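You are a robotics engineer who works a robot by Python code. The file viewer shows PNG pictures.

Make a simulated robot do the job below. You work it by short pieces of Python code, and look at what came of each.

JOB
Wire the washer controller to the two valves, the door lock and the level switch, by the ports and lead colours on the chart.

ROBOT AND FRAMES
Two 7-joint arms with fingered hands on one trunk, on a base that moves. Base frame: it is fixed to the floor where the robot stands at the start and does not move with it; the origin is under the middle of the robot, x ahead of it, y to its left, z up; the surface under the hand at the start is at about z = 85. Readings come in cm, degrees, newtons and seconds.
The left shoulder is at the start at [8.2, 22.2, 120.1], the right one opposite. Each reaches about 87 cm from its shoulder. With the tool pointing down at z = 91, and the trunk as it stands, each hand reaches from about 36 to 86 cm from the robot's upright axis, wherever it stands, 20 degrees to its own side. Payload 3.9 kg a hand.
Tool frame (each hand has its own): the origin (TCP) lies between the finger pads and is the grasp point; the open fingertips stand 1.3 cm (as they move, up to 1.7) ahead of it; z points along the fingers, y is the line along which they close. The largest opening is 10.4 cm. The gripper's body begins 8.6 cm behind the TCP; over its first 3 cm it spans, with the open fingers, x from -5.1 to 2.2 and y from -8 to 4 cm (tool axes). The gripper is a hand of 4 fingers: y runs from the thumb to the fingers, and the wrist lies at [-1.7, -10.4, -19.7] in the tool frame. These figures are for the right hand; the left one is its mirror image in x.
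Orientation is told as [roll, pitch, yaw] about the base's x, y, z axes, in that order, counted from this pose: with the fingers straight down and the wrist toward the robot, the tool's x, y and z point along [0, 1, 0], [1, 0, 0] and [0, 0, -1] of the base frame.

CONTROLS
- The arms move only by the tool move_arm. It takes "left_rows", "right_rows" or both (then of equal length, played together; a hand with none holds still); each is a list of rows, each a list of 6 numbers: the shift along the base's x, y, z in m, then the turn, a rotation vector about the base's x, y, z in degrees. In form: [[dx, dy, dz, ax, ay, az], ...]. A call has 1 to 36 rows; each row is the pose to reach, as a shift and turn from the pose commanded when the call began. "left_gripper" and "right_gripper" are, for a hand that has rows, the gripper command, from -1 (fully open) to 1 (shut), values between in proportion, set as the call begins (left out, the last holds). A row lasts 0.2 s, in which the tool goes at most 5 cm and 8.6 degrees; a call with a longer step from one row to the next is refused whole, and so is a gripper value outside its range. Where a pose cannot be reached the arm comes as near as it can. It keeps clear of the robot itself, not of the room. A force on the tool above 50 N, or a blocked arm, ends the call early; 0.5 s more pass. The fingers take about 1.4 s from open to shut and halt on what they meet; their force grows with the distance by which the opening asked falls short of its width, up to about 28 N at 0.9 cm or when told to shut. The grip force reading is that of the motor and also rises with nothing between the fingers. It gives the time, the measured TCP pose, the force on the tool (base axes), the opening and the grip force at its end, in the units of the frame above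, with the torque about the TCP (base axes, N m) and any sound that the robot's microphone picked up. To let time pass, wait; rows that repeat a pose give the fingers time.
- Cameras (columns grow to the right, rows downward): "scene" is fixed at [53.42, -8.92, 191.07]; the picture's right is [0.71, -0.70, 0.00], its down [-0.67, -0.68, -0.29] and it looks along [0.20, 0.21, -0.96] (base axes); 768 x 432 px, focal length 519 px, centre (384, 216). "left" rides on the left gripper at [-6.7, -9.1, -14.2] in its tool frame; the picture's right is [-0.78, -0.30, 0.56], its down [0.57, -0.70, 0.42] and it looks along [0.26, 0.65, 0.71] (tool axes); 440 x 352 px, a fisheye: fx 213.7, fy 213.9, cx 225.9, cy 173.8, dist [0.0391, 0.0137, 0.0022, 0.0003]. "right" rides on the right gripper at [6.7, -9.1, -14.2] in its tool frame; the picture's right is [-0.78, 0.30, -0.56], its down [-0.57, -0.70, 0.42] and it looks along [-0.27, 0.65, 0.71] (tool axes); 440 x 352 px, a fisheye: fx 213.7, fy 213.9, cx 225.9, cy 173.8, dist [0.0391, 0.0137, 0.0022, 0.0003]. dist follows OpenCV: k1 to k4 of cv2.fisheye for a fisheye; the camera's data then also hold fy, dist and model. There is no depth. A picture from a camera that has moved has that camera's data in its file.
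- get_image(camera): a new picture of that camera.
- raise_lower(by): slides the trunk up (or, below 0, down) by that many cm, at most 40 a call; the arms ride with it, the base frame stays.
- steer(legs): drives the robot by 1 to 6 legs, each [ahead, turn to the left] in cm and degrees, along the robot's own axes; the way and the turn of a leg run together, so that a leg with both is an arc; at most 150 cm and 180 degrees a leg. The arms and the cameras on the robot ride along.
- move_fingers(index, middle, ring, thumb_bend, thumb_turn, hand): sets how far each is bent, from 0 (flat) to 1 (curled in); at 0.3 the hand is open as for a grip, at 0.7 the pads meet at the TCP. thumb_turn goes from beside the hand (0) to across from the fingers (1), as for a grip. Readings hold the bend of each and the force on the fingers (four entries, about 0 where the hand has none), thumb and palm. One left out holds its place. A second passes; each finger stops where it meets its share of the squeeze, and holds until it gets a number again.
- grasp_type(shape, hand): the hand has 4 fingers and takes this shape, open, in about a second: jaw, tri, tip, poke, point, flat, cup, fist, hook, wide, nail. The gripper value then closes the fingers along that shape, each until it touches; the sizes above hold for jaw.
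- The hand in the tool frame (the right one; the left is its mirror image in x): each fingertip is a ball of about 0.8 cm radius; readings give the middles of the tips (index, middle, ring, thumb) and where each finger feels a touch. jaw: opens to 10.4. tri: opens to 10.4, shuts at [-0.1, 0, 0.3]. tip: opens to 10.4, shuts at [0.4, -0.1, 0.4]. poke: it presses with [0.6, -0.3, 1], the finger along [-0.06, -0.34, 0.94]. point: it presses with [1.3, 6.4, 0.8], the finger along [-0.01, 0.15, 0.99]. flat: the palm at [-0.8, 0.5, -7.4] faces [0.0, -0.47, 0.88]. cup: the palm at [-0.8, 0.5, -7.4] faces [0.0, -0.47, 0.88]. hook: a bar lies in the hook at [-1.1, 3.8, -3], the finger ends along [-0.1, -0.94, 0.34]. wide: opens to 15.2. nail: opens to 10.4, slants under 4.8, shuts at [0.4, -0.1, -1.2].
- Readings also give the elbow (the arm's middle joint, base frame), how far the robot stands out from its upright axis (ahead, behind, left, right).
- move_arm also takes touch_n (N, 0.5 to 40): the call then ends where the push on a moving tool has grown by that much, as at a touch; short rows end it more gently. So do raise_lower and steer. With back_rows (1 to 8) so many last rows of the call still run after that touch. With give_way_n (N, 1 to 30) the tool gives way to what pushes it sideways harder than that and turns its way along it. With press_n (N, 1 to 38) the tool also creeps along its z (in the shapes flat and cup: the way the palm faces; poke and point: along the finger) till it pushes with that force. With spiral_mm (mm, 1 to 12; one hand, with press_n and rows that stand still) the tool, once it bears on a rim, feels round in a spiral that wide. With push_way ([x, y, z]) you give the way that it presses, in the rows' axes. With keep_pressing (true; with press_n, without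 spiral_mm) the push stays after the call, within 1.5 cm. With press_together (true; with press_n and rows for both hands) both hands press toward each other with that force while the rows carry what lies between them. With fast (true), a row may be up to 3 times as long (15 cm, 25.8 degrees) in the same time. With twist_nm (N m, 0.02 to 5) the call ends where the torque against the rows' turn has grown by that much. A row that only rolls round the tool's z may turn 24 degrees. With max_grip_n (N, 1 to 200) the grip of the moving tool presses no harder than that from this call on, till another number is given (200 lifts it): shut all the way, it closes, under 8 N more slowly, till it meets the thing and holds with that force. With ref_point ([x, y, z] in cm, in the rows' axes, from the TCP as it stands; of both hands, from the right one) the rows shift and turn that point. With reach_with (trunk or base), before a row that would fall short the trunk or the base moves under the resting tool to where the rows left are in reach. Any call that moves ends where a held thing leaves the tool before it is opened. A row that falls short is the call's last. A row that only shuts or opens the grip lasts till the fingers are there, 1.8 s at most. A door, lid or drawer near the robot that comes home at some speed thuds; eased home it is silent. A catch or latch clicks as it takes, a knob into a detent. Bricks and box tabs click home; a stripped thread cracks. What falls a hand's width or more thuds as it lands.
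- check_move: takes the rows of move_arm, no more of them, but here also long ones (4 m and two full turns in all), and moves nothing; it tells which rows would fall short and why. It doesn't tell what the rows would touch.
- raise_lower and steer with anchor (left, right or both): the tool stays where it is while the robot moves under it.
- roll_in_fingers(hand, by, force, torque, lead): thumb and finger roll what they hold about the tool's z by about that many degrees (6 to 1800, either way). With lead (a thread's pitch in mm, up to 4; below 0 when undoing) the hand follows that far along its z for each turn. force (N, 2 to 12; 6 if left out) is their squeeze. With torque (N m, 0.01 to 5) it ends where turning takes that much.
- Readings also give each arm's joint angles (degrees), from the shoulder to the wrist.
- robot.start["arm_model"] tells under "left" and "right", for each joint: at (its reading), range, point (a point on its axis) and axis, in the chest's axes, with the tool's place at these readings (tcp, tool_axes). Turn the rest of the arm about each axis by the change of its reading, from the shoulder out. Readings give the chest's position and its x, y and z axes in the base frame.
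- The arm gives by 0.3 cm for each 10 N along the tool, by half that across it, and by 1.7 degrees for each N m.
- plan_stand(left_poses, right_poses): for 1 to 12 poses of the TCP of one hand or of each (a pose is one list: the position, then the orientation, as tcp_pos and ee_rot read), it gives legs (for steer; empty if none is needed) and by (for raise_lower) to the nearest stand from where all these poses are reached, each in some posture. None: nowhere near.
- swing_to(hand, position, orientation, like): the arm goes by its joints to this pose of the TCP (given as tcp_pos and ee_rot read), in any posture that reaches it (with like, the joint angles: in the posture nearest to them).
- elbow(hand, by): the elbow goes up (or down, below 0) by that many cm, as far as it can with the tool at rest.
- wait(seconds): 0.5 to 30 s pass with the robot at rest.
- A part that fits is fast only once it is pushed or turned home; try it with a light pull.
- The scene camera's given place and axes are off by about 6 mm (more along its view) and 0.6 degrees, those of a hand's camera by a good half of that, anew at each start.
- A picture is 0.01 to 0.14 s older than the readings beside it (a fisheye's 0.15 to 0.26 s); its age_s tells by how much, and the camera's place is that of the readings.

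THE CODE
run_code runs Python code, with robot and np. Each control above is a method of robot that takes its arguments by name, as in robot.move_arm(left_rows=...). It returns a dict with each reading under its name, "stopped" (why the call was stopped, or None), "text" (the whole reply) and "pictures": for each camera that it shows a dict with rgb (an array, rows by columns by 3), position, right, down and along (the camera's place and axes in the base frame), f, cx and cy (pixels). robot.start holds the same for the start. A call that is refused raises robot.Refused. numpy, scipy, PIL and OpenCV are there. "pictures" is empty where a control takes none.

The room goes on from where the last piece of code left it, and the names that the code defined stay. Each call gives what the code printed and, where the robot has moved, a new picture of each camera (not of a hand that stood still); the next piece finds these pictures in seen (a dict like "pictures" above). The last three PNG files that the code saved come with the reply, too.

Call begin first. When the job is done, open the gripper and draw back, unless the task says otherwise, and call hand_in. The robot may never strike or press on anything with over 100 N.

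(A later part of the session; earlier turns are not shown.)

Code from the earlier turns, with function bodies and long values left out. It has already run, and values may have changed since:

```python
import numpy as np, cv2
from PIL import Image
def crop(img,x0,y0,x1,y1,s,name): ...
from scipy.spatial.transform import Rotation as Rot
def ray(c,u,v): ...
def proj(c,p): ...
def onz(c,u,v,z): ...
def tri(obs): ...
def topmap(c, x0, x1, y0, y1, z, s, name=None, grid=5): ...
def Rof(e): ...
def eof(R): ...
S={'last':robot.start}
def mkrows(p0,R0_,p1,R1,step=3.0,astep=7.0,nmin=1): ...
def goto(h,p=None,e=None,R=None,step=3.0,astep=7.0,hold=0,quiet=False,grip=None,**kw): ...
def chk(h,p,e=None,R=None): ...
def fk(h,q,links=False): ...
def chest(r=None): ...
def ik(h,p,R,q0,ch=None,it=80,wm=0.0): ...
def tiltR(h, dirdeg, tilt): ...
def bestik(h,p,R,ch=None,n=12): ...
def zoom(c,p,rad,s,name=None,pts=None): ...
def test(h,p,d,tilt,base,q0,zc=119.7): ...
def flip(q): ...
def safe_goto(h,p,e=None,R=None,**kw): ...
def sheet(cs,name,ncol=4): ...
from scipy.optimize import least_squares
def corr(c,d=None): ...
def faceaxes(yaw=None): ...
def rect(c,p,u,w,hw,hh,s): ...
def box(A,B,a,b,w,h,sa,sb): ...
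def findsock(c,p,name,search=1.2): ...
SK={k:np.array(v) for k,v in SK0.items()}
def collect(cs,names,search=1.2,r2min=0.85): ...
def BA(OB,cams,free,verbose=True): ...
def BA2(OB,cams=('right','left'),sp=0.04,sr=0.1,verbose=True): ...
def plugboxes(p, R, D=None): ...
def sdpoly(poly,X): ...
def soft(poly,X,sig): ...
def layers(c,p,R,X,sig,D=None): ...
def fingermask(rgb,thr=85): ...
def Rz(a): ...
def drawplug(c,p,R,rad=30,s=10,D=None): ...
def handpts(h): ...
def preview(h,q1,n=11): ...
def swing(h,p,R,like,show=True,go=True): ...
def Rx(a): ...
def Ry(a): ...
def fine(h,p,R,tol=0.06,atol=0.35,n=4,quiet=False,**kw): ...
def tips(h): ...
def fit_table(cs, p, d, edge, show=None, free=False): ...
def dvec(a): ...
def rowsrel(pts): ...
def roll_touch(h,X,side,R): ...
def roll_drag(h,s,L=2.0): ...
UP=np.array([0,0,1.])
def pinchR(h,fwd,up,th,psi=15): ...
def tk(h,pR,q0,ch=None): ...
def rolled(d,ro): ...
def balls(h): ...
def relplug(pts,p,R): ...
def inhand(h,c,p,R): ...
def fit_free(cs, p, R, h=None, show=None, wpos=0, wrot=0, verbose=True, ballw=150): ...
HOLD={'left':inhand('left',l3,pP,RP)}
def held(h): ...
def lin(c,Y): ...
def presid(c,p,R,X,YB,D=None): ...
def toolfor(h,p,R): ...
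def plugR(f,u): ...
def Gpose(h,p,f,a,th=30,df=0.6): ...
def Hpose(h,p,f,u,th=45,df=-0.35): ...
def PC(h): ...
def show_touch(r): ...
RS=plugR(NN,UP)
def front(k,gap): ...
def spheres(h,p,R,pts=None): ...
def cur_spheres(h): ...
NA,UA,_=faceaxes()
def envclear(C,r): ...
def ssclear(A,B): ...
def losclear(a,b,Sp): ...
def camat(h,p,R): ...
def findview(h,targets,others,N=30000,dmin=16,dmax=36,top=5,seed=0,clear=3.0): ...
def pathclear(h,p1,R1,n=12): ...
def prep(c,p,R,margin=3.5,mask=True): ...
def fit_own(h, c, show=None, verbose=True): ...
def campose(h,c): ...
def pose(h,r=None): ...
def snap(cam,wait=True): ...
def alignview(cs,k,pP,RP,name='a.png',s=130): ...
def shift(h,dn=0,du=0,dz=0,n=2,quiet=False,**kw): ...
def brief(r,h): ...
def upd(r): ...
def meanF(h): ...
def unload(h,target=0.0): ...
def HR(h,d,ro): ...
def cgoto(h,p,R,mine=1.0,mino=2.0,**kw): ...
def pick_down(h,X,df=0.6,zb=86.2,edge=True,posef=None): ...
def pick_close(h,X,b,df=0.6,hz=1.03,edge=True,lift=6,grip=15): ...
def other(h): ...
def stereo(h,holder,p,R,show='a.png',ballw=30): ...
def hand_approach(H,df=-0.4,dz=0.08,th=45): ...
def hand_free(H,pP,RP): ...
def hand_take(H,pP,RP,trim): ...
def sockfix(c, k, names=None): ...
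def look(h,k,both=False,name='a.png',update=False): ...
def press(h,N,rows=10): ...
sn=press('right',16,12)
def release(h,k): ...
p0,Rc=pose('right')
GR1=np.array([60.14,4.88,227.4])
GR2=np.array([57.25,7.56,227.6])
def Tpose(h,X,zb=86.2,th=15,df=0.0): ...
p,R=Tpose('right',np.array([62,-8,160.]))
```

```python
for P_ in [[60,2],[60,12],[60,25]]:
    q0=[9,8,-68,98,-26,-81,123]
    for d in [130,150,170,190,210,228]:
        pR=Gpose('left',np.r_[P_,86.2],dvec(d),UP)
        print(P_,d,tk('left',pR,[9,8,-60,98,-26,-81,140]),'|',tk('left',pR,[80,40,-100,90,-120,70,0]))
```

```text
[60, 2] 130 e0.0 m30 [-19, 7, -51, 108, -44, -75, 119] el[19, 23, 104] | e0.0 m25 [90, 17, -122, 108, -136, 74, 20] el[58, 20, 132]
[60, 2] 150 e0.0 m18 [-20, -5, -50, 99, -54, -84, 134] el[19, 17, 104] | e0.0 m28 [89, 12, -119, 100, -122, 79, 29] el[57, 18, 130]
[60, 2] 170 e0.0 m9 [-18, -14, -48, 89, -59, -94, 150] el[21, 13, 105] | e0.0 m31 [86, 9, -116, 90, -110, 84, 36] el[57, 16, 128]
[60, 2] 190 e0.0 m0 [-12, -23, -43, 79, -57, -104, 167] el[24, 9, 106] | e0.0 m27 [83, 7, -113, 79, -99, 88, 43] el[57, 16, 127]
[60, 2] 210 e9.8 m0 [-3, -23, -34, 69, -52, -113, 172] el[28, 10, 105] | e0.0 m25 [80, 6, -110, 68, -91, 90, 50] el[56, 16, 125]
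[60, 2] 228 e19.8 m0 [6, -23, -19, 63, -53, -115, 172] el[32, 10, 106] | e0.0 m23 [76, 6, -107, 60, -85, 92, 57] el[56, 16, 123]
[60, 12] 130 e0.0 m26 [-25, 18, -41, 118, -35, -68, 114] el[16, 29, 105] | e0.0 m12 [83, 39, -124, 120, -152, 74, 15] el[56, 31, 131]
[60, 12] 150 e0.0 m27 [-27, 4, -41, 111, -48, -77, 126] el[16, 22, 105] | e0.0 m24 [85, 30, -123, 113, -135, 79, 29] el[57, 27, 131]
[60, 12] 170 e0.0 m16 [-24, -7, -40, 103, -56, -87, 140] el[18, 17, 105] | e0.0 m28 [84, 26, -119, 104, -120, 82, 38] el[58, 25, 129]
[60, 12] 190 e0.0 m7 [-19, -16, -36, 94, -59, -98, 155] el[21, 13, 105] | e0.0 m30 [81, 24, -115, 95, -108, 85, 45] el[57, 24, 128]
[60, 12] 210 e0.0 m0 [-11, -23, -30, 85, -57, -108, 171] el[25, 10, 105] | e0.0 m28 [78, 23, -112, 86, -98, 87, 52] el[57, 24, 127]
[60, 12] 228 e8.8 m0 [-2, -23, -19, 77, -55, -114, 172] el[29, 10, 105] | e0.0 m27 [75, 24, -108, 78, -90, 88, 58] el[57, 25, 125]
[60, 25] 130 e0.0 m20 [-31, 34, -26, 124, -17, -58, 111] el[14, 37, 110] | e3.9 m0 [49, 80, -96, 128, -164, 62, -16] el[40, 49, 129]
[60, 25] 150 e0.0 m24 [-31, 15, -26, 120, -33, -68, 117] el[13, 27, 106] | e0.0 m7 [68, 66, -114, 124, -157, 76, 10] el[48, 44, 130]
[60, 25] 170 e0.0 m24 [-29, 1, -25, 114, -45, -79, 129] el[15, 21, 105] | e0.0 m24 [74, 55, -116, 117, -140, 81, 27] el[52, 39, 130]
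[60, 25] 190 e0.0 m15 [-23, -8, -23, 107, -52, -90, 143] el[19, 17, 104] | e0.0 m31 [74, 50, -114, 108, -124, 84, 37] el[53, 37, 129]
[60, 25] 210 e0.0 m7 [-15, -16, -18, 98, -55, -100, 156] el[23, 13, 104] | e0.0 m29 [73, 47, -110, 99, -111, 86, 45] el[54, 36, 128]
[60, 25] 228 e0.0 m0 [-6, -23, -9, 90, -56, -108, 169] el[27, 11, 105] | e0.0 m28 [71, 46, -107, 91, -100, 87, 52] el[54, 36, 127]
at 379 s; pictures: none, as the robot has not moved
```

```python
def track(h,q,pR0,pR1,n=8,wm=0.1):
    rv=Rot.from_matrix(pR1[1]@pR0[1].T).as_rotvec(); mm=1e9; em=0
    for t in np.linspace(0,1,n+1)[1:]:
        q,e,m,pts=ik(h,pR0[0]+(pR1[0]-pR0[0])*t,Rot.from_rotvec(rv*t).as_matrix()@pR0[1],q,it=22,wm=wm); mm=min(mm,m); em=max(em,e)
    return q,em,mm,pts
pR0=Gpose('left',[60.1,4.9,94],dvec(228),UP); q0=ik('left',*pR0,[76,6,-107,60,-85,92,57],wm=.1)[0]
for P_ in [[67,-3,100],[70,-6,98]]:
  for d in [110,130,150]:
    for ro in [-15,-30,-45]:
        f,a,u=rolled(d,ro); G=Gpose('left',P_,f,a); H=Hpose('right',P_,f,u)
        q,e,m,pts=track('left',q0,pR0,G); qh,eh,mh,ph=ik('right',*H,[60,58,-70,85,-72,70,-118],wm=.15)
        print(P_,d,ro,'G e%.1f m%.0f'%(e,m),np.round(q).astype(int).tolist(),'H e%.1f m%.0f'%(eh,mh),np.round(qh).astype(int).tolist())
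```

```text
[67, -3, 100] 110 -15 G e0.0 m23 [119, 17, -123, 115, -132, 68, 9] H e0.0 m20 [70, 34, -89, 50, -54, 95, -127]
[67, -3, 100] 110 -30 G e0.0 m20 [122, 0, -127, 112, -131, 81, 20] H e0.0 m33 [66, 44, -80, 67, -64, 82, -125]
[67, -3, 100] 110 -45 G e0.0 m11 [118, -12, -131, 105, -130, 95, 23] H e0.0 m44 [60, 51, -72, 81, -74, 71, -125]
[67, -3, 100] 130 -15 G e0.0 m23 [116, 11, -118, 105, -114, 78, 12] H e0.0 m10 [76, 20, -96, 33, -58, 105, -147]
[67, -3, 100] 130 -30 G e0.0 m19 [118, -3, -122, 99, -112, 88, 16] H e0.0 m23 [72, 33, -86, 54, -65, 92, -144]
[67, -3, 100] 130 -45 G e0.0 m9 [115, -14, -127, 90, -113, 100, 16] H e0.0 m27 [65, 43, -75, 69, -72, 81, -145]
[67, -3, 100] 150 -15 G e0.0 m21 [113, 6, -116, 92, -99, 86, 15] H e0.0 m2 [78, 5, -99, 13, -69, 113, -169]
[67, -3, 100] 150 -30 G e0.0 m16 [113, -7, -121, 83, -98, 96, 14] H e0.0 m10 [77, 23, -90, 43, -68, 98, -162]
[67, -3, 100] 150 -45 G e0.0 m6 [109, -17, -126, 73, -100, 108, 10] H e0.0 m9 [70, 34, -79, 58, -73, 89, -163]
[70, -6, 98] 110 -15 G e0.0 m23 [114, 14, -121, 105, -131, 66, 4] H e0.0 m15 [69, 28, -90, 34, -56, 100, -136]
[70, -6, 98] 110 -30 G e0.0 m20 [116, -1, -127, 101, -133, 79, 13] H e0.0 m30 [65, 41, -80, 56, -65, 85, -133]
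[70, -6, 98] 110 -45 G e0.0 m11 [112, -12, -131, 95, -134, 93, 16] H e0.0 m39 [58, 49, -71, 71, -73, 73, -133]
[70, -6, 98] 130 -15 G e0.0 m22 [111, 7, -118, 94, -115, 77, 6] H e0.5 m2 [73, 8, -109, 4, -51, 111, -162]
[70, -6, 98] 130 -30 G e0.0 m17 [112, -5, -122, 88, -116, 88, 9] H e0.0 m19 [71, 29, -86, 41, -66, 94, -153]
[70, -6, 98] 130 -45 G e0.0 m8 [107, -15, -127, 79, -119, 100, 8] H e0.0 m19 [64, 40, -75, 59, -73, 83, -153]
[70, -6, 98] 150 -15 G e0.0 m21 [107, 1, -115, 80, -102, 87, 9] H e8.2 m0 [78, 0, -147, 2, -15, 113, -172]
[70, -6, 98] 150 -30 G e0.0 m13 [106, -10, -120, 70, -103, 98, 6] H e0.3 m0 [75, 18, -90, 27, -72, 101, -172]
[70, -6, 98] 150 -45 G e0.0 m3 [100, -20, -125, 58, -110, 109, 1] H e0.0 m0 [69, 31, -79, 47, -74, 90, -172]
at 379 s; pictures: none, as the robot has not moved
```

```python
def preview(h,q1,n=11):
    q0=np.array(S['last'][h+'_joint angles']); cp,cR=chest(); O=cur_spheres(other(h)); me=mo=1e9; P_=[]
    for t in np.linspace(0,1,n):
        p,R,pts,_=fk(h,q0+(np.array(q1)-q0)*t,True); p=cR@p+cp; R=cR@R; pts=pts@cR.T+cp
        Sp=spheres(h,p,R,pts); me=min(me,envclear(*Sp)); mo=min(mo,ssclear(Sp,O)); P_.append(np.round(p).astype(int).tolist())
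    print('swing path',P_[::2],'room %.1f other %.1f'%(me,mo)); return me,mo
def swing(h,p,R,like,go=True,need=4):
    q,er,m,pts=ik(h,p,R,like,wm=0.1); print('ik',round(er,2),round(m),np.round(q)); me,mo=preview(h,q)
    if go:
        if min(me,mo)<need or er>0.2: raise RuntimeError('swing not clear')
        r=upd(robot.swing_to(hand=h,position=list(map(float,p)),orientation=list(map(float,eof(R))),like=list(map(float,q)))); brief(r,h); return r
for P_ in [[67,0,100],[68,4,100]]:
    f,a,u=rolled(110,-30); G=Gpose('left',P_,f,a); H=Hpose('right',P_,f,u)
    q,e,m,pts=track('left',q0,pR0,G); qh,eh,mh,ph=ik('right',*H,[60,58,-70,85,-72,70,-118],wm=.15)
    A=spheres('left',*G,pts); B=spheres('right',*H,ph)
    print(P_,round(m),round(mh),np.round(pts[3]),np.round(pts[5]),'bodies',round(ssclear((A[0][11:],A[1][11:]),(B[0][11:],B[1][11:])),1),'room',round(envclear(*A),1),round(envclear(*B),1))
cgoto('right',[72,-20,106],pose('right')[1],quiet=True)
cgoto('right',[68,-28,107],HR('right',100,-40),quiet=True)
pG,RG=Gpose('left',[62,12,104],dvec(190),UP)
swing('left',pG,RG,[81,24,-115,95,-108,85,45],go=False)
```

```text
[67, 0, 100] 17 33 [ 53.   8. 144.] [ 47.   2. 110.] bodies 9.3 room 13.3 11.9
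[68, 4, 100] 12 33 [ 53.  10. 144.] [ 48.   6. 110.] bodies 9.3 room 13.3 10.4
path clear: room 16.9 other arm 19.6 q [  88.   63.  -96.  117. -124.   93.   11.] m 22 e 0.0
path clear: room 17.6 other arm 34.8 q [  75.   82.  -97.   79.  -48.   77. -148.] m 24 e 0.0
ik 0.0 26 [ 108.   38. -113.  112.  -88.   89.   38.]
swing path [[64, 30, 106], [65, 19, 101], [62, 8, 99], [57, 2, 98], [56, 5, 98], [61, 12, 104]] room 10.3 other 25.8
at 385 s; pictures: scene, right
```

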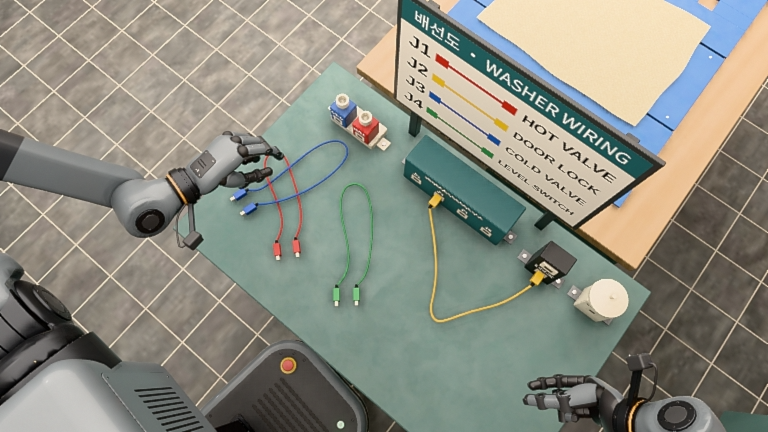

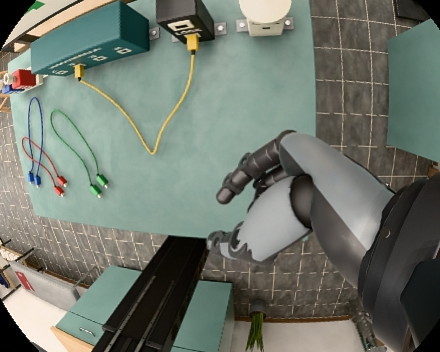

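```python
swing('left',pG,RG,[81,24,-115,95,-108,85,45])
upd(robot.move_arm(left_rows=[[0]*6]*2,left_gripper=0.55))
pG,RG=Gpose('left',np.r_[GR1[:2],86.2],dvec(GR1[2]),UP)
cgoto('left',pG+[0,0,7]+dvec(GR1[2])*3,RG)
l=snap('left'); X=fit_table([corr(l)],GR1,GR1[2],True,'b.png')
X,b=pick_down('left',X)
```

```text
ik 0.0 26 [ 108.   38. -113.  112.  -88.   89.   38.]
swing path [[64, 30, 106], [65, 19, 101], [62, 8, 99], [57, 2, 98], [56, 5, 98], [61, 12, 104]] room 10.3 other 25.8
left t 388.5 stop  pos [60.91, 11.72, 104.09] rot [-28.4, 10.1, 117.6] F [-1.1, -1.2, -0.5] open 2.36 ff [0.0, 0.1, 0.1, 0.1, 0.1, 0.0] q [105.9, 39.1, -111.2, 112.4, -89.6, 89.8, 38.3]
path clear: room 7.0 other arm 11.9 q [  88.   13. -109.   77.  -75.   91.   63.] m 24 e 0.0
left t 390.8 stop  pos [57.54, 1.76, 93.22] rot [-28.7, 9.7, 154.7] F [-0.3, -0.3, 0.2] open 2.36 ff [0.0, 0.1, 0.0, 0.1, 0.0, 0.0] q [89.0, 12.1, -109.8, 76.2, -73.7, 90.3, 63.0]
plug [ 60.22   4.89 226.7   85.94  -0.06  89.99] rms 5.8
plug [ 60.26   5.   227.63  85.94  -0.04  89.94] rms 8.9
left t 395.6 stop  pos [59.67, 4.07, 86.42] rot [-28.4, 10.0, 155.0] F [-0.1, -0.9, 0.8] open 2.36 ff [0.1, 0.0, 0.1, 0.1, 0.0, 0.0] q [81.7, 9.5, -114.5, 66.1, -77.5, 85.8, 56.9]
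plug [ 60.32   4.95 226.45  85.94  -0.02  90.05] rms 6.0
balls (f,l,height) [[0.86, -1.96, 0.88], [0.36, 1.93, 1.29]] [0.1, 0.0, 0.1, 0.1, 0.0, 0.1]
at 396 s; pictures: scene, left, b.png, a.png
```

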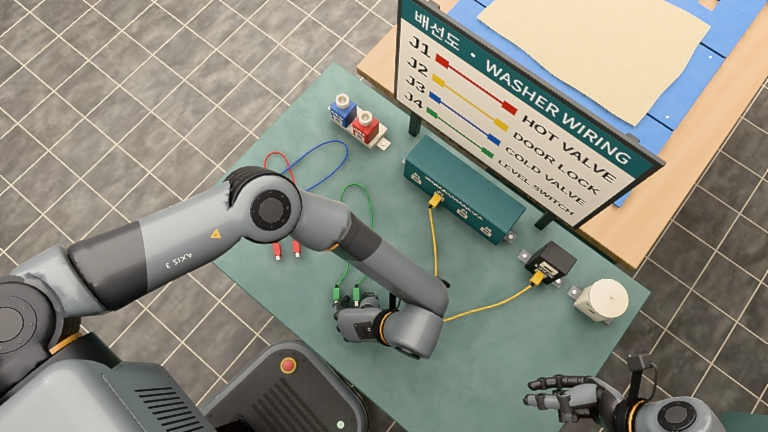

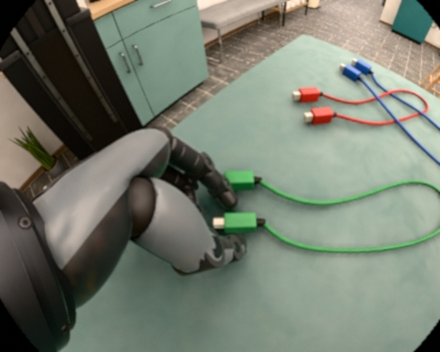

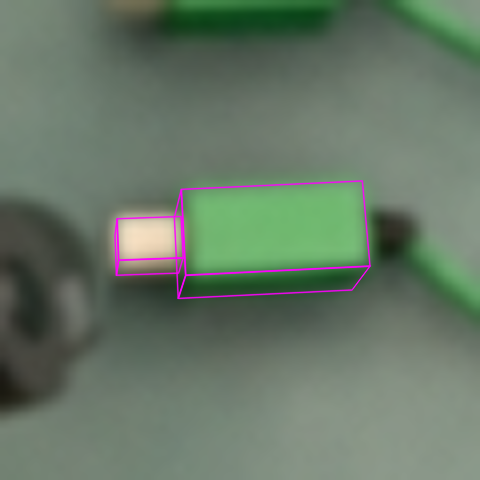

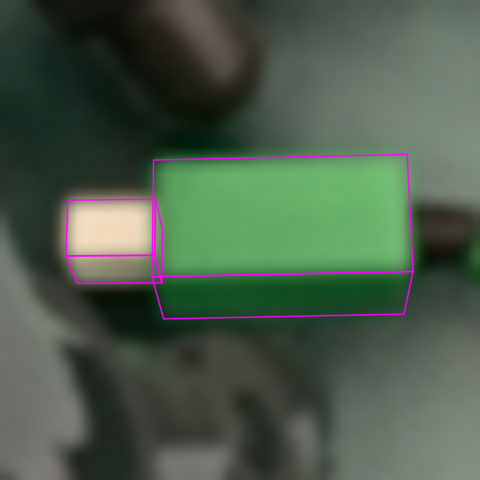

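```python
pick_close('left',X,b)
f,a,u=rolled(150,0); pt,Rt=toolfor('left',[62,-10,95.],plugR(f,u))
cgoto('left',pt,Rt,step=1.5,astep=5)
f,a,u=rolled(110,-30); pt,Rt=toolfor('left',[66,0,100.],plugR(f,u))
cgoto('left',pt,Rt,step=1.5,astep=5)
l=snap('left'); pP,RP=fit_own('left',l)
```

```text
closed 0.89 [14.8, 0.0, 0.0, 0.0, 14.8, 0.1] None
own fit: moved [ 0.15 -0.04 -0.12] turned [-4.4 -9.   0.4] tip moved [ 0.12 -0.01  0.22]
None [15.2, 0.0, 0.1, 0.1, 15.1, 0.0]
own fit: moved [-0.03  0.    0.07] turned [1.8 4.9 0.5] tip moved [-0.03  0.03 -0.12]
balls in plug [[0.66, 0.02, 1.32], [0.55, 0.33, -1.01]]
path clear: room 6.3 other arm 12.0 q [ 104.    3. -110.   87.  -99.   80.   22.] m 26 e 0.0
left t 405.6 stop  pos [61.34, -9.42, 95.09] rot [-28.2, 12.7, 82.5] F [-0.4, 0.1, -1.3] open 0.78 ff [14.2, 0.0, 0.0, 0.0, 14.0, 0.1] q [103.6, 3.0, -109.7, 86.9, -99.4, 79.7, 21.8]
path clear: room 9.3 other arm 12.8 q [ 122.    4. -128.  117. -131.   81.   27.] m 19 e 0.0
left t 408.1 stop  pos [65.59, 1.1, 100.41] rot [-40.0, -14.6, 42.8] F [0.2, 0.1, 0.1] open 0.78 ff [14.0, 0.0, 0.0, 0.1, 14.2, 0.0] q [112.3, 12.9, -123.3, 118.5, -139.0, 88.3, 18.5]
own fit: moved [-0.04 -0.02 -0.08] turned [20.4  2.  -2.5] tip moved [-0.04 -0.1  -0.17]
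at 409 s; pictures: scene, left, a.png
```

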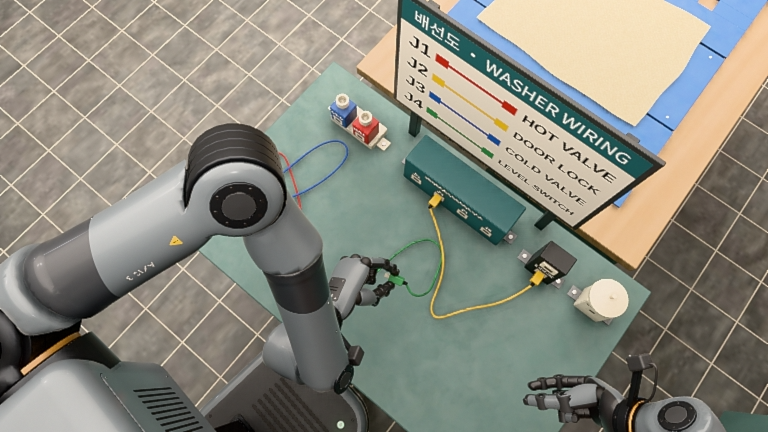

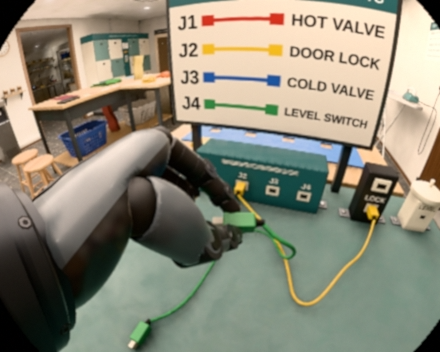

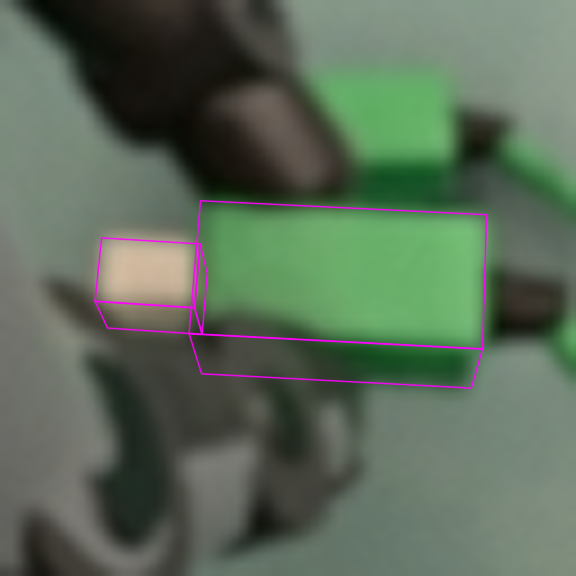

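```python
def tipline(h,c):
    t=tips(h)[[0,3]]; return c['tp']+t@c['tR'].T
def linepri(B,pp,RR,ax,w):
    d=(B[0]-B[1])@RR; d/=np.linalg.norm(d); d=np.delete(d,ax)
    return np.r_[np.ones(6)*d[0]*w*0.5,np.ones(6)*d[1]*w]
def fit_own(h,c,show=None,verbose=True,wl=900):
    cc=corr(c); p=c['tp']+c['tR']@HOLD[h][0]; R=c['tR']@HOLD[h][1]; B=tipline(h,c); ax=int(np.argmax(abs((B[0]-B[1])@R)))
    rayd=p-cc['position']; rayd/=np.linalg.norm(rayd); x=np.zeros(6)
    def un(x): return p+x[:3],Rot.from_rotvec(x[3:],degrees=True).as_matrix()@R
    for it in range(3):
        X,Y=prep(cc,*un(x),margin=4.5 if it==0 else 3.5)
        o=least_squares(lambda x:np.r_[presid(cc,*un(x),X,Y),x[:3]@rayd*np.ones(20)*500,np.tile(x[3:]*4,4),np.tile(linepri(B,*un(x),ax,wl/3),4)],x,x_scale=[.1,.1,.1,2,2,2],loss='soft_l1',f_scale=15,max_nfev=20); x=o.x
    pp,RR=un(x)
    if show: Image.fromarray(drawplug(cc,pp,RR,32,9)).save(show)
    if verbose: print('own fit: moved',np.round(R.T@x[:3],2),'turned',np.round(R.T@x[3:],1),'tip moved',np.round(R.T@(pp+RR[:,0]*2.18-p-R[:,0]*2.18),2),'tips',relplug(B,pp,RR).tolist())
    return pp,RR
def stereo(h,holder,p,R,show='a.png',ballw=None,wl=900):
    a=snap(h); b=snap(other(h),False); ch=a if holder==h else b; cs=[corr(a),corr(b)]
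    B=tipline(holder,ch); ax=int(np.argmax(abs((B[0]-B[1])@R))); x=np.zeros(6)
    def un(x): return p+x[:3],Rot.from_rotvec(x[3:],degrees=True).as_matrix()@R
    for it in range(3):
        data=[(c,*prep(c,*un(x),margin=5 if it==0 else 3.5)) for c in cs]
        o=least_squares(lambda x:np.concatenate([presid(c,*un(x),X,Y) for c,X,Y in data]+[x[:3]*40,x[3:]*3,np.tile(linepri(B,*un(x),ax,wl/3),4)]),x,x_scale=[.1,.1,.1,2,2,2],loss='soft_l1',f_scale=15,max_nfev=20); x=o.x
    pP,RP=un(x); HOLD[holder]=inhand(holder,ch,pP,RP)
    if show: Image.fromarray(np.hstack([drawplug(c,pP,RP,32,9) for c in cs])).save(show)
    print('stereo moved',np.round(R.T@x[:3],2),np.round(R.T@x[3:],1),'p',np.round(pP,2),'ypr',np.round(Rot.from_matrix(RP).as_euler('ZYX',degrees=True),1),'tips',relplug(B,pP,RP).tolist())
    return pP,RP
pP,RP=fit_own('left',l); HOLD['left']=inhand('left',l,pP,RP)
pP,RP,bb=hand_approach('right')
```

```text
own fit: moved [-0.08 -0.01 -0.04] turned [12.2 -0.6 -8.4] tip moved [-0.1  -0.33 -0.05] tips [[0.72, 0.42, 1.3], [0.61, 0.38, -1.14]]
path clear: room 5.3 other arm 5.3 q [  81.   31. -103.   44.  -45.   93. -126.] m 22 e 0.0
stereo moved [ 0.14 -0.07  0.07] [-1.4  5.3  8.5] p [ 66.1    0.11 100.14] ypr [113.9   1.4  71.3] tips [[0.56, 0.37, 1.3], [0.67, 0.4, -1.14]]
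right t 416.8 stop  pos [66.69, -0.51, 100.16] rot [-17.0, 75.2, -40.0] F [-0.1, -0.8, -0.5] open 2.61 ff [0.0, 0.0, 0.1, 0.0, 0.0, 0.1] q [77.4, 31.2, -99.8, 53.3, -47.3, 88.1, -128.3]
forces [14.6, 0.1, 0.0, 0.0, 14.8, 0.1] [0.1, 0.1, 0.0, 0.0, 0.1, 0.1]
receiver balls in plug [[-0.2, -2.2, 0.07], [-0.03, 2.11, 0.48]]
at 418 s; pictures: scene, right, b.png, a.png
```

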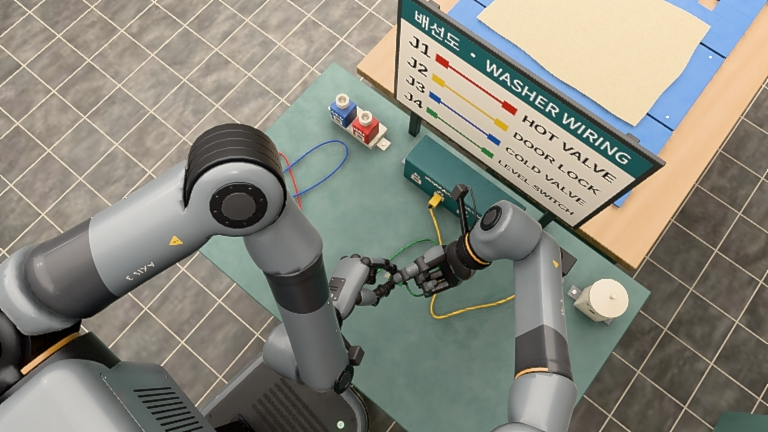

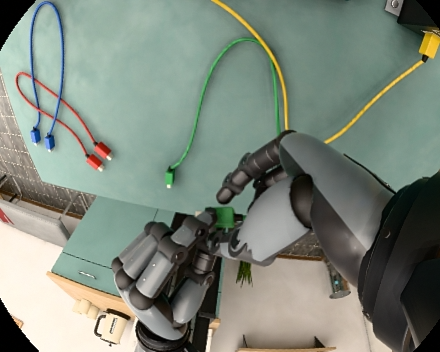

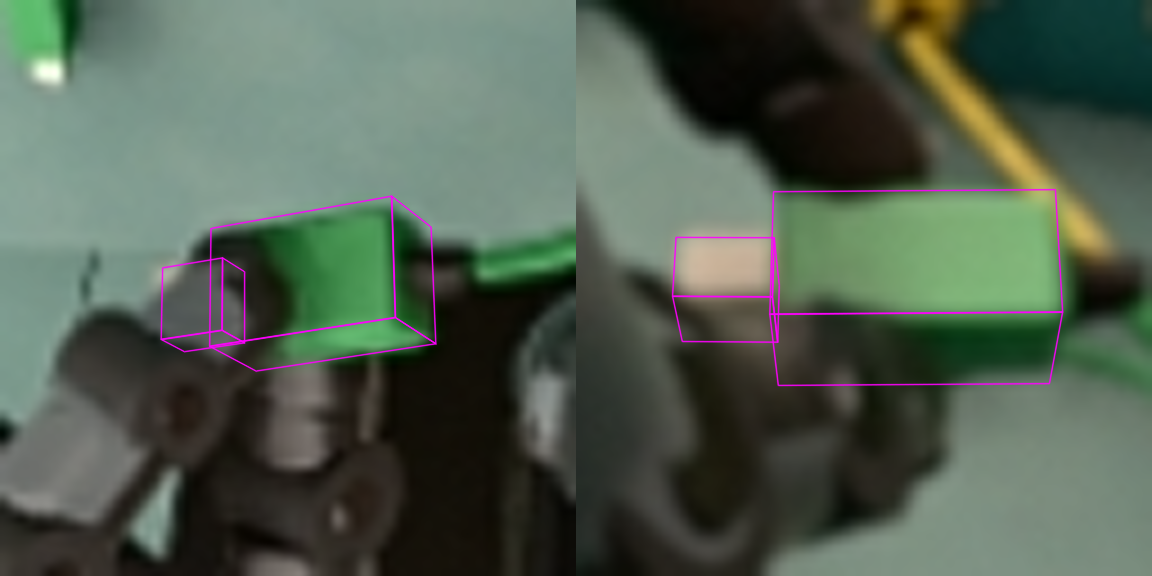

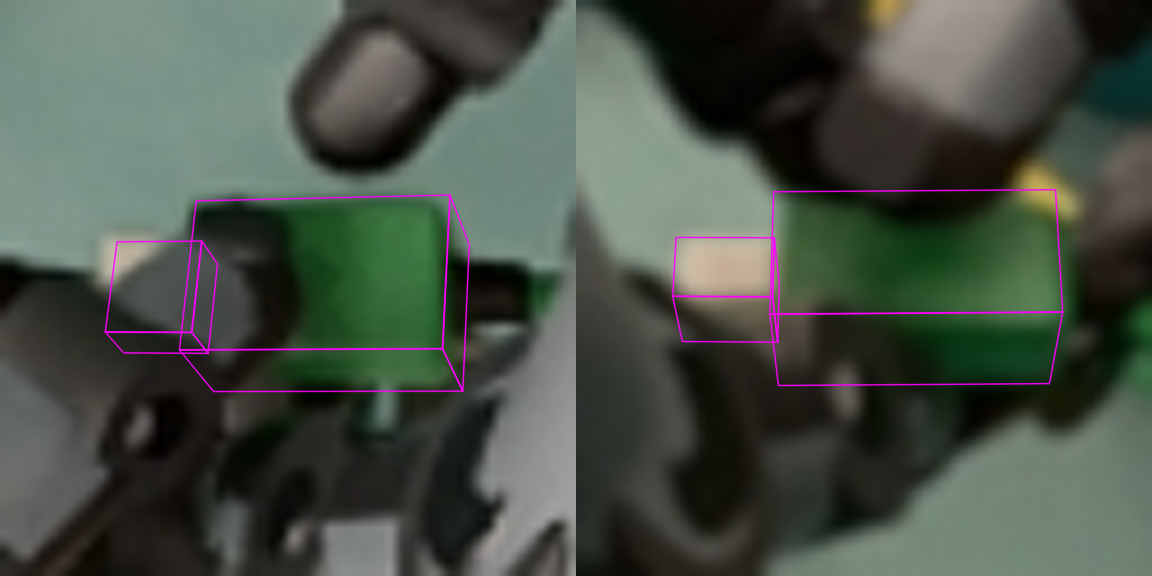

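```python
d=RP@np.array([-0.24,0.05,-0.22]); upd(robot.move_arm(right_rows=rowsrel([d/2,d])))
a=snap('right'); b=snap('left',False); print(relplug(balls('right'),pP,RP).tolist())
Image.fromarray(np.hstack([drawplug(corr(c),pP,RP,32,9) for c in (a,b)])).save('b.png')
res=hand_take('right',pP,RP,[0,0,0])
```

```text
[[-0.5, -1.98, -0.2], [-0.33, 2.32, 0.21]]
   left_mean force: [-0.43, -0.54, 1.67]
   left_opening: 0.78
   left_grip_force: 14.8
   left_finger forces: [15.6, 0.0, 0.0, 0.0, 15.3, 0.0]
   left_fingertips: [[-0.76, 1.02, 0.49], [1.06, -0.15, -5.73], [2.92, -0.41, -6.4], [0.02, -1.19, 0.28]]
   left_touch: [[-0.6, 0.59, 0.3], -, -, [-0.15, -0.72, 0.28]]
   right_mean force: [0.44, 0.55, -0.01]
   right_opening: 0.93
   right_grip_force: 12.6
   right_finger forces: [13.9, 0.1, 0.0, 0.1, 11.1, 0.1]
   right_fingertips: [[0.8, 1.14, 0.44], [-1.1, -0.32, -5.69], [-2.95, -0.35, -6.56], [0.01, -1.42, 0.34]]
   right_touch: [[0.66, 0.79, 0.49], -, -, [0.17, -0.76, 0.22]]
None [12.3, 0.1, 0.0, 0.1, 12.2, 0.0]
stereo moved [ 0.07  0.2  -0.01] [-3.1 -3.9  3.3] p [ 66.     0.16 100.32] ypr [111.4  -3.   68.3] tips [[-0.63, -1.3, 0.01], [-0.48, 1.37, 0.11]]
[12.5, 0.1, 0.0, 0.1, 12.4, 0.1]
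tips in plug [[-0.63, -1.3, 0.01], [-0.48, 1.37, 0.11]]
at 427 s; pictures: scene, right, left, b.png, a.png
```

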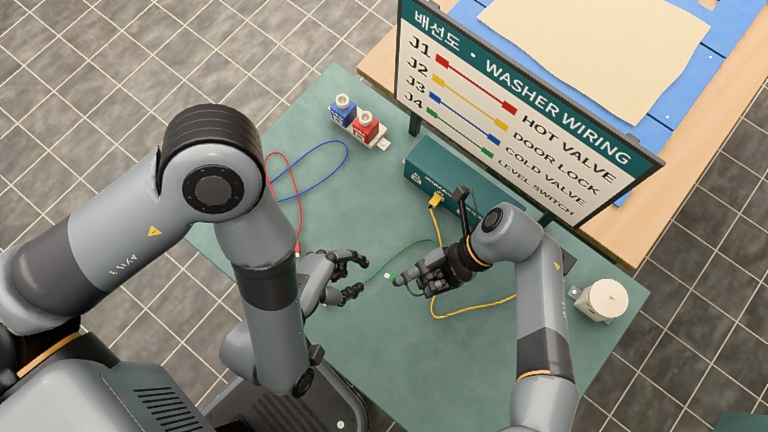

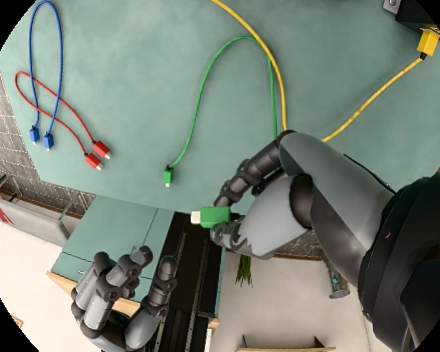

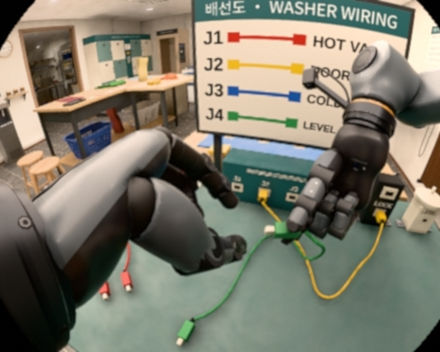

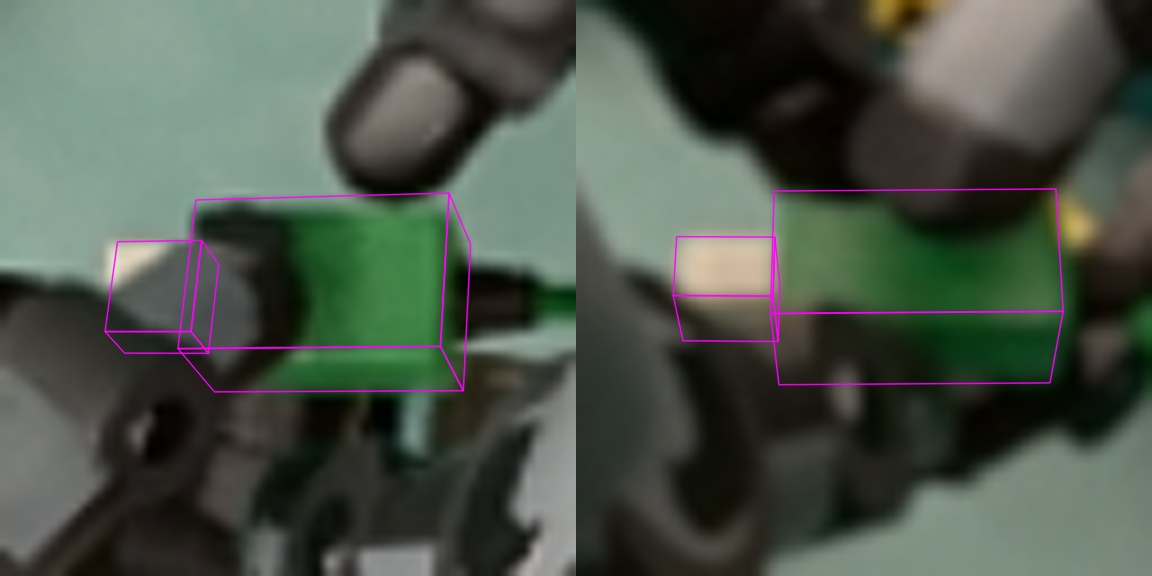

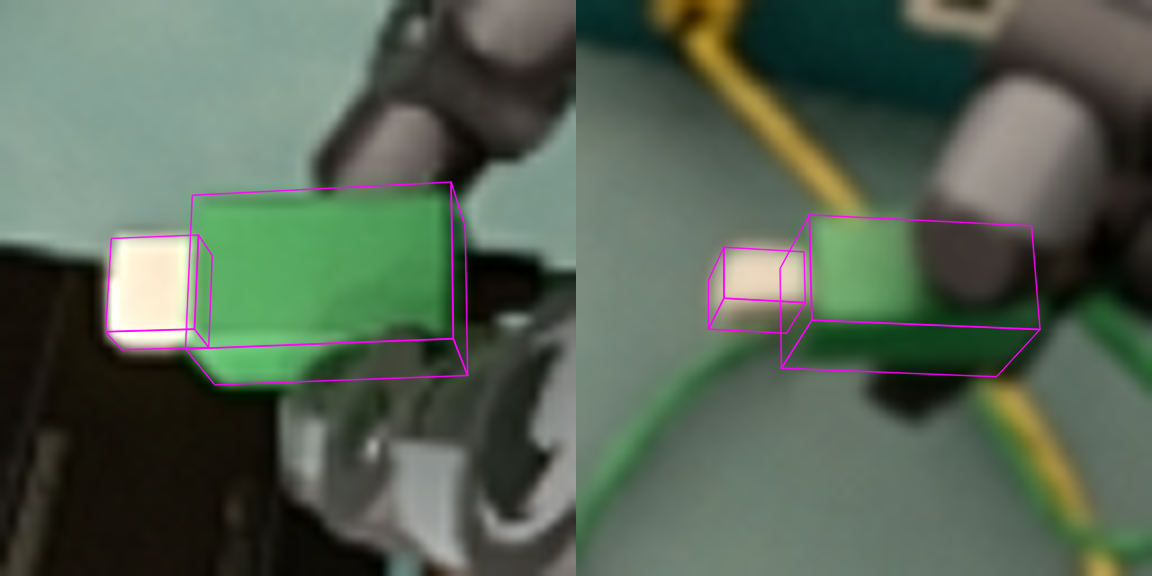

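```python
r=upd(robot.move_arm(right_rows=[[0]*6]*6,right_gripper=1,max_grip_n=28)); print(r['right_finger forces'],r['right_opening'],r['left_finger forces'])
pP,RP=stereo('right','right',*held('right'))
```

```text
[12.5, 0.1, 0.1, 0.1, 12.4, 0.1] 0.93 [0.0, 0.1, 0.1, 0.0, 0.0, 0.0]
stereo moved [ 0.05  0.04 -0.02] [-0.3  0.2 -0.1] p [ 65.99   0.15 100.31] ypr [111.5  -2.8  68. ] tips [[-0.63, -1.3, 0.01], [-0.49, 1.36, 0.13]]
at 429 s; pictures: scene, a.png
```

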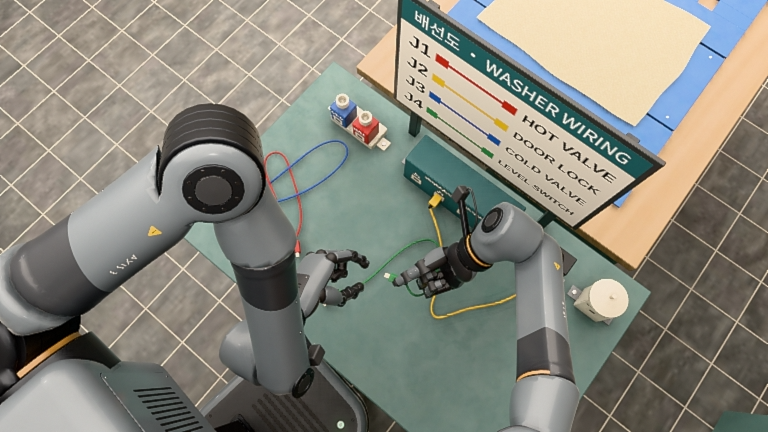

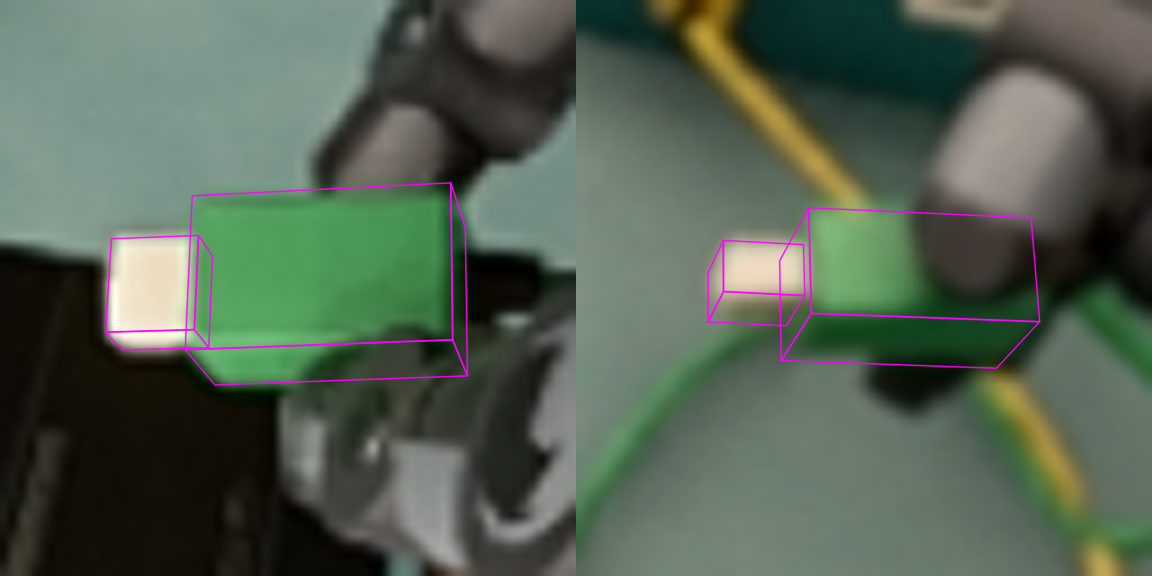

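```python
pG,RG=Gpose('left',[60,24,102],dvec(185),UP)
cgoto('left',pG,RG,mino=1.0,quiet=True)
def to_socket(h,k,via=None):
    pt,Rt=toolfor(h,front(k,11)+[0,0,7],RS); cgoto(h,pt,Rt,step=1.5,astep=4,quiet=True)
    pt,Rt=toolfor(h,front(k,4),RS); cgoto(h,pt,Rt,step=1.2,astep=4,quiet=True)
    c=snap(h); pP,RP=fit_own(h,c); HOLD[h]=inhand(h,c,pP,RP)
    pt,Rt=toolfor(h,front(k,1.5),RS); goto(h,pt,R=Rt,step=0.8)
    rel,pP,RP=look(h,k,name='b.png')
    shift(h,-0.6-rel[0],-rel[1],-rel[2],n=3)
    return look(h,k)
rel,pP,RP=to_socket('right','J4')
```

```text
path clear: room 15.8 other arm 6.3 q [ 107.   59. -125.  129. -106.   82.   33.] m 15 e 0.0
path clear: room 9.7 other arm 4.5 q [ 105.   18. -124.   88. -102.   72.   32.] m 23 e 0.0
path clear: room 2.7 other arm 5.1 q [  92.   10. -125.   63. -103.   67.   20.] m 22 e 0.0
own fit: moved [ 0.02  0.02 -0.  ] turned [ 5.2  0.  -3.5] tip moved [ 0.02 -0.11 -0.01] tips [[-0.57, -1.35, 0.14], [-0.61, 1.29, 0.21]]
right t 441.8 stop  pos [82.83, -4.87, 89.13] rot [40.5, 9.1, -95.5] F [0.2, -0.5, -0.1] open 1.04 ff [12.4, 0.0, 0.0, 0.1, 12.4, 0.1] q [86.7, 8.7, -119.1, 54.9, -111.6, 72.1, 11.8]
own fit: moved [-0.03  0.01 -0.02] turned [-1.1  0.9  1.8] tip moved [-0.03  0.08 -0.05] tips [[-0.58, -1.35, 0.12], [-0.54, 1.29, 0.24]]
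tip rel socket n,u,z: by pose [-1.72 -0.15 -0.04] by picture [-1.79 -0.11 -0.06] ['J3', 'J4'] ypr [ 1.9  0.9 -1.1]
right t 443.4 stop  pos [84.01, -4.93, 88.99] rot [40.6, 9.3, -95.7] F [-0.4, -0.7, 0.5] open 1.1 ff [12.0, 0.0, 0.0, 0.0, 12.0, 0.0] q [85.8, 8.0, -118.7, 51.1, -111.4, 71.3, 9.2]
own fit: moved [-0.06  0.04 -0.03] turned [-1.8  2.8  1.4] tip moved [-0.07  0.09 -0.14] tips [[-0.55, -1.38, 0.1], [-0.69, 1.39, 0.26]]
tip rel socket n,u,z: by pose [-0.39 -0.12 -0.02] by picture [-0.55  0.08 -0.12] ['J3', 'J4'] ypr [ 1.5  2.9 -1.8]
at 444 s; pictures: scene, right, left, b.png, a.png
```

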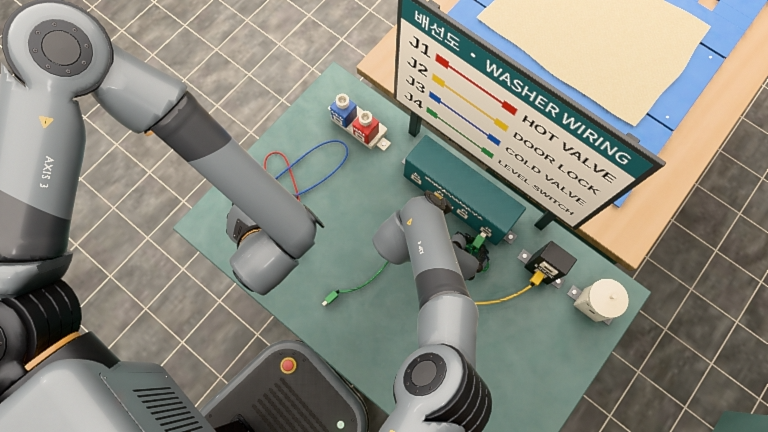

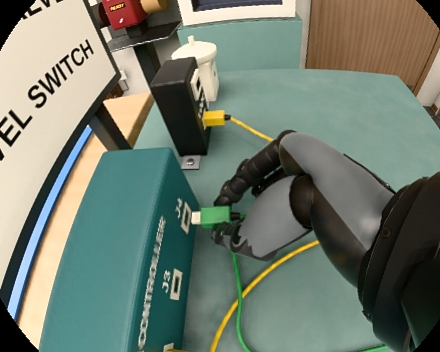

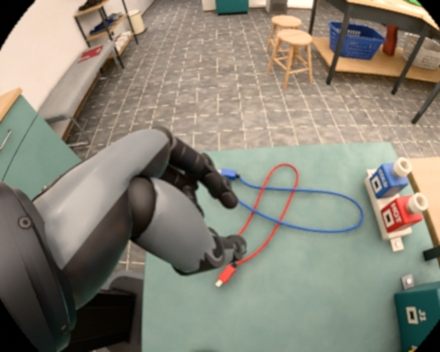

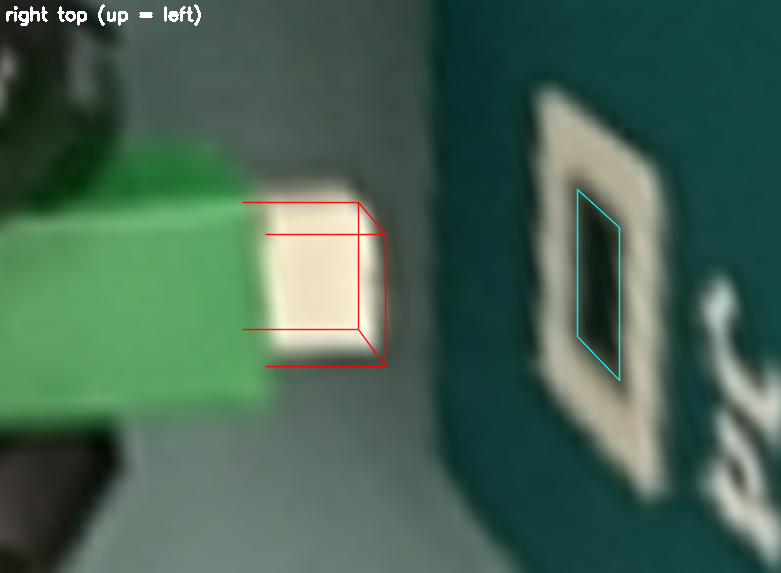

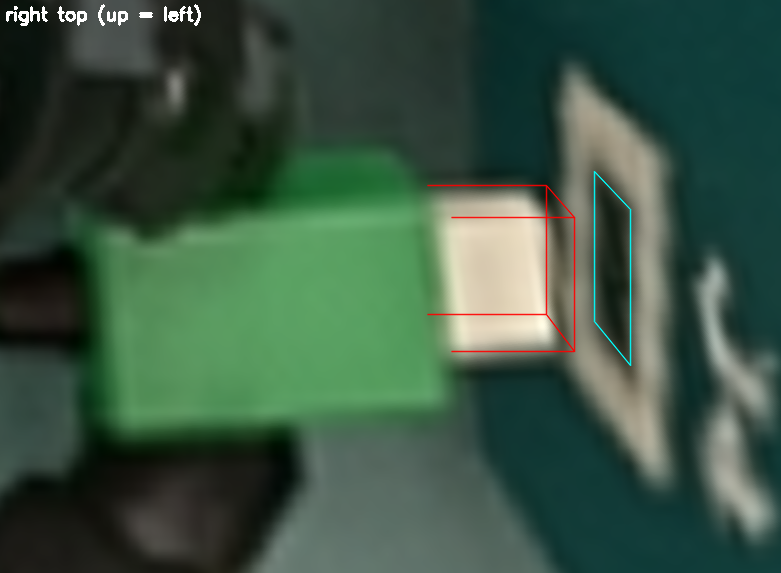

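```python
def turn_tip(h,yaw=0,pitch=0,roll=0,d=(0,0,0)):
    pP,RP=held(h); tip=pP+RP[:,0]*2.18; p0,Rc=pose(h)
    rv=UP*yaw-UA*pitch+NA*roll   # pitch > 0: nose down
    dd=NA*d[0]+UA*d[1]+UP*d[2]
    r=upd(robot.move_arm(**{h+'_rows':[list(np.r_[dd/100*t,rv*t]) for t in (.33,.67,1)]},ref_point=list(map(float,tip-p0)))); brief(r,h)
turn_tip('right',yaw=-3.5,d=(-0.1,-0.04,0.03))
rel,pP,RP=look('right','J4')
```

```text
right t 445.0 stop  pos [83.9, -4.7, 89.04] rot [40.6, 9.3, -99.4] F [-0.4, 0.0, 0.3] open 1.07 ff [11.9, 0.0, 0.0, 0.0, 11.9, 0.0] q [84.6, 5.9, -117.7, 46.9, -110.0, 73.7, 9.1]
own fit: moved [-0.06  0.04 -0.03] turned [-1.2  2.2  1.5] tip moved [-0.06  0.1  -0.12] tips [[-0.55, -1.38, 0.12], [-0.69, 1.39, 0.25]]
tip rel socket n,u,z: by pose [-0.47 -0.06 -0.01] by picture [-0.61  0.01 -0.14] ['J3', 'J4'] ypr [-2.2  2.4 -1.2]
at 445 s; pictures: scene, right, a.png
```

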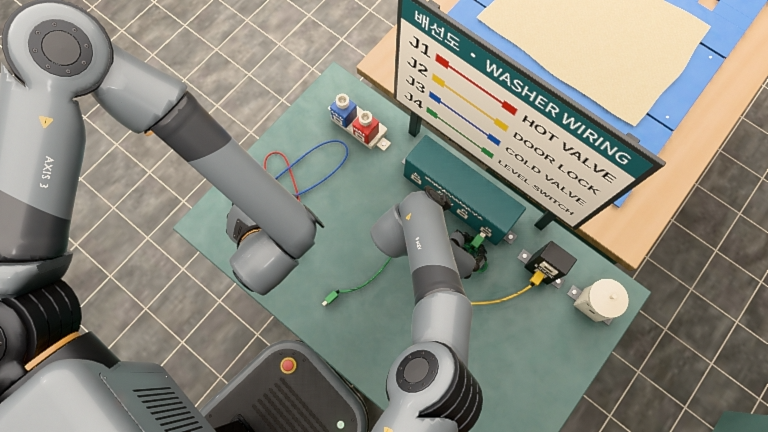

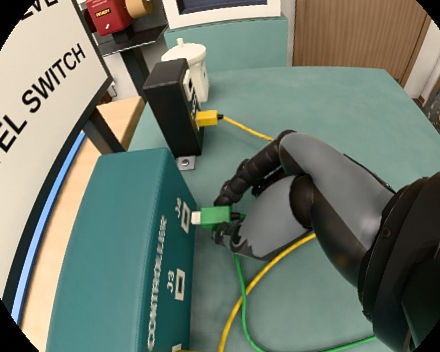

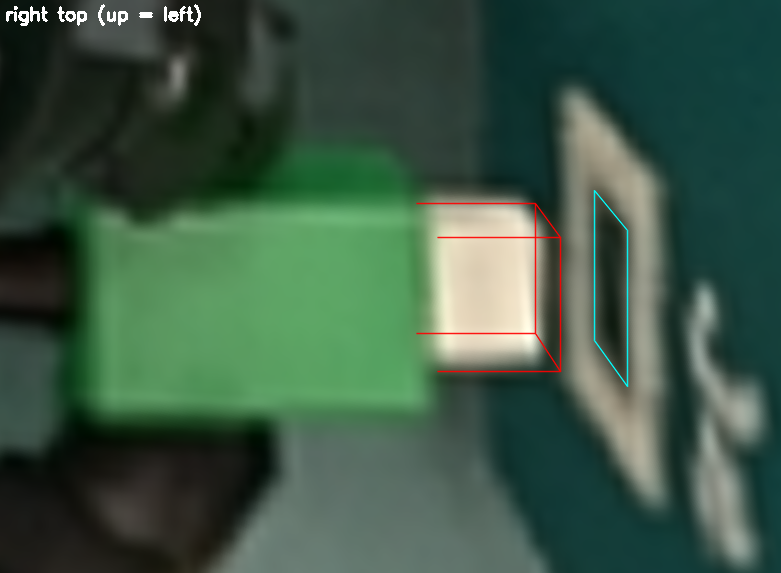

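```python
shift('right',0.1,0.01,0.08,n=1,quiet=True)
r=shift('right',1.5,n=22,touch_n=4)
rel,pP,RP=look('right','J4'); print(meanF('right'))
```

```text
right t 449.4 stop stopped in row 14 (right hand): the force on the tool changed by as much as was asked; the pos [84.81, -4.7, 89.16] rot [40.6, 9.4, -99.3] F [-0.2, 1.0, 0.0] open 0.81 ff [24.5, 0.0, 0.0, 0.1, 24.4, 0.0] q [84.0, 5.1, -117.4, 44.1, -109.8, 73.3, 7.3]
own fit: moved [-0.04  0.07 -0.04] turned [-1.8 -0.3  4.4] tip moved [-0.04  0.24 -0.03] tips [[-0.61, -1.31, 0.1], [-0.48, 1.32, 0.18]]
tip rel socket n,u,z: by pose [ 0.14 -0.33  0.18] by picture [ 0.08 -0.21  0.18] ['J3'] ypr [ 0.9 -0.1 -1.9]
[-1.26572096 -0.53362013 -0.2       ]
at 451 s; pictures: scene, right, a.png
```

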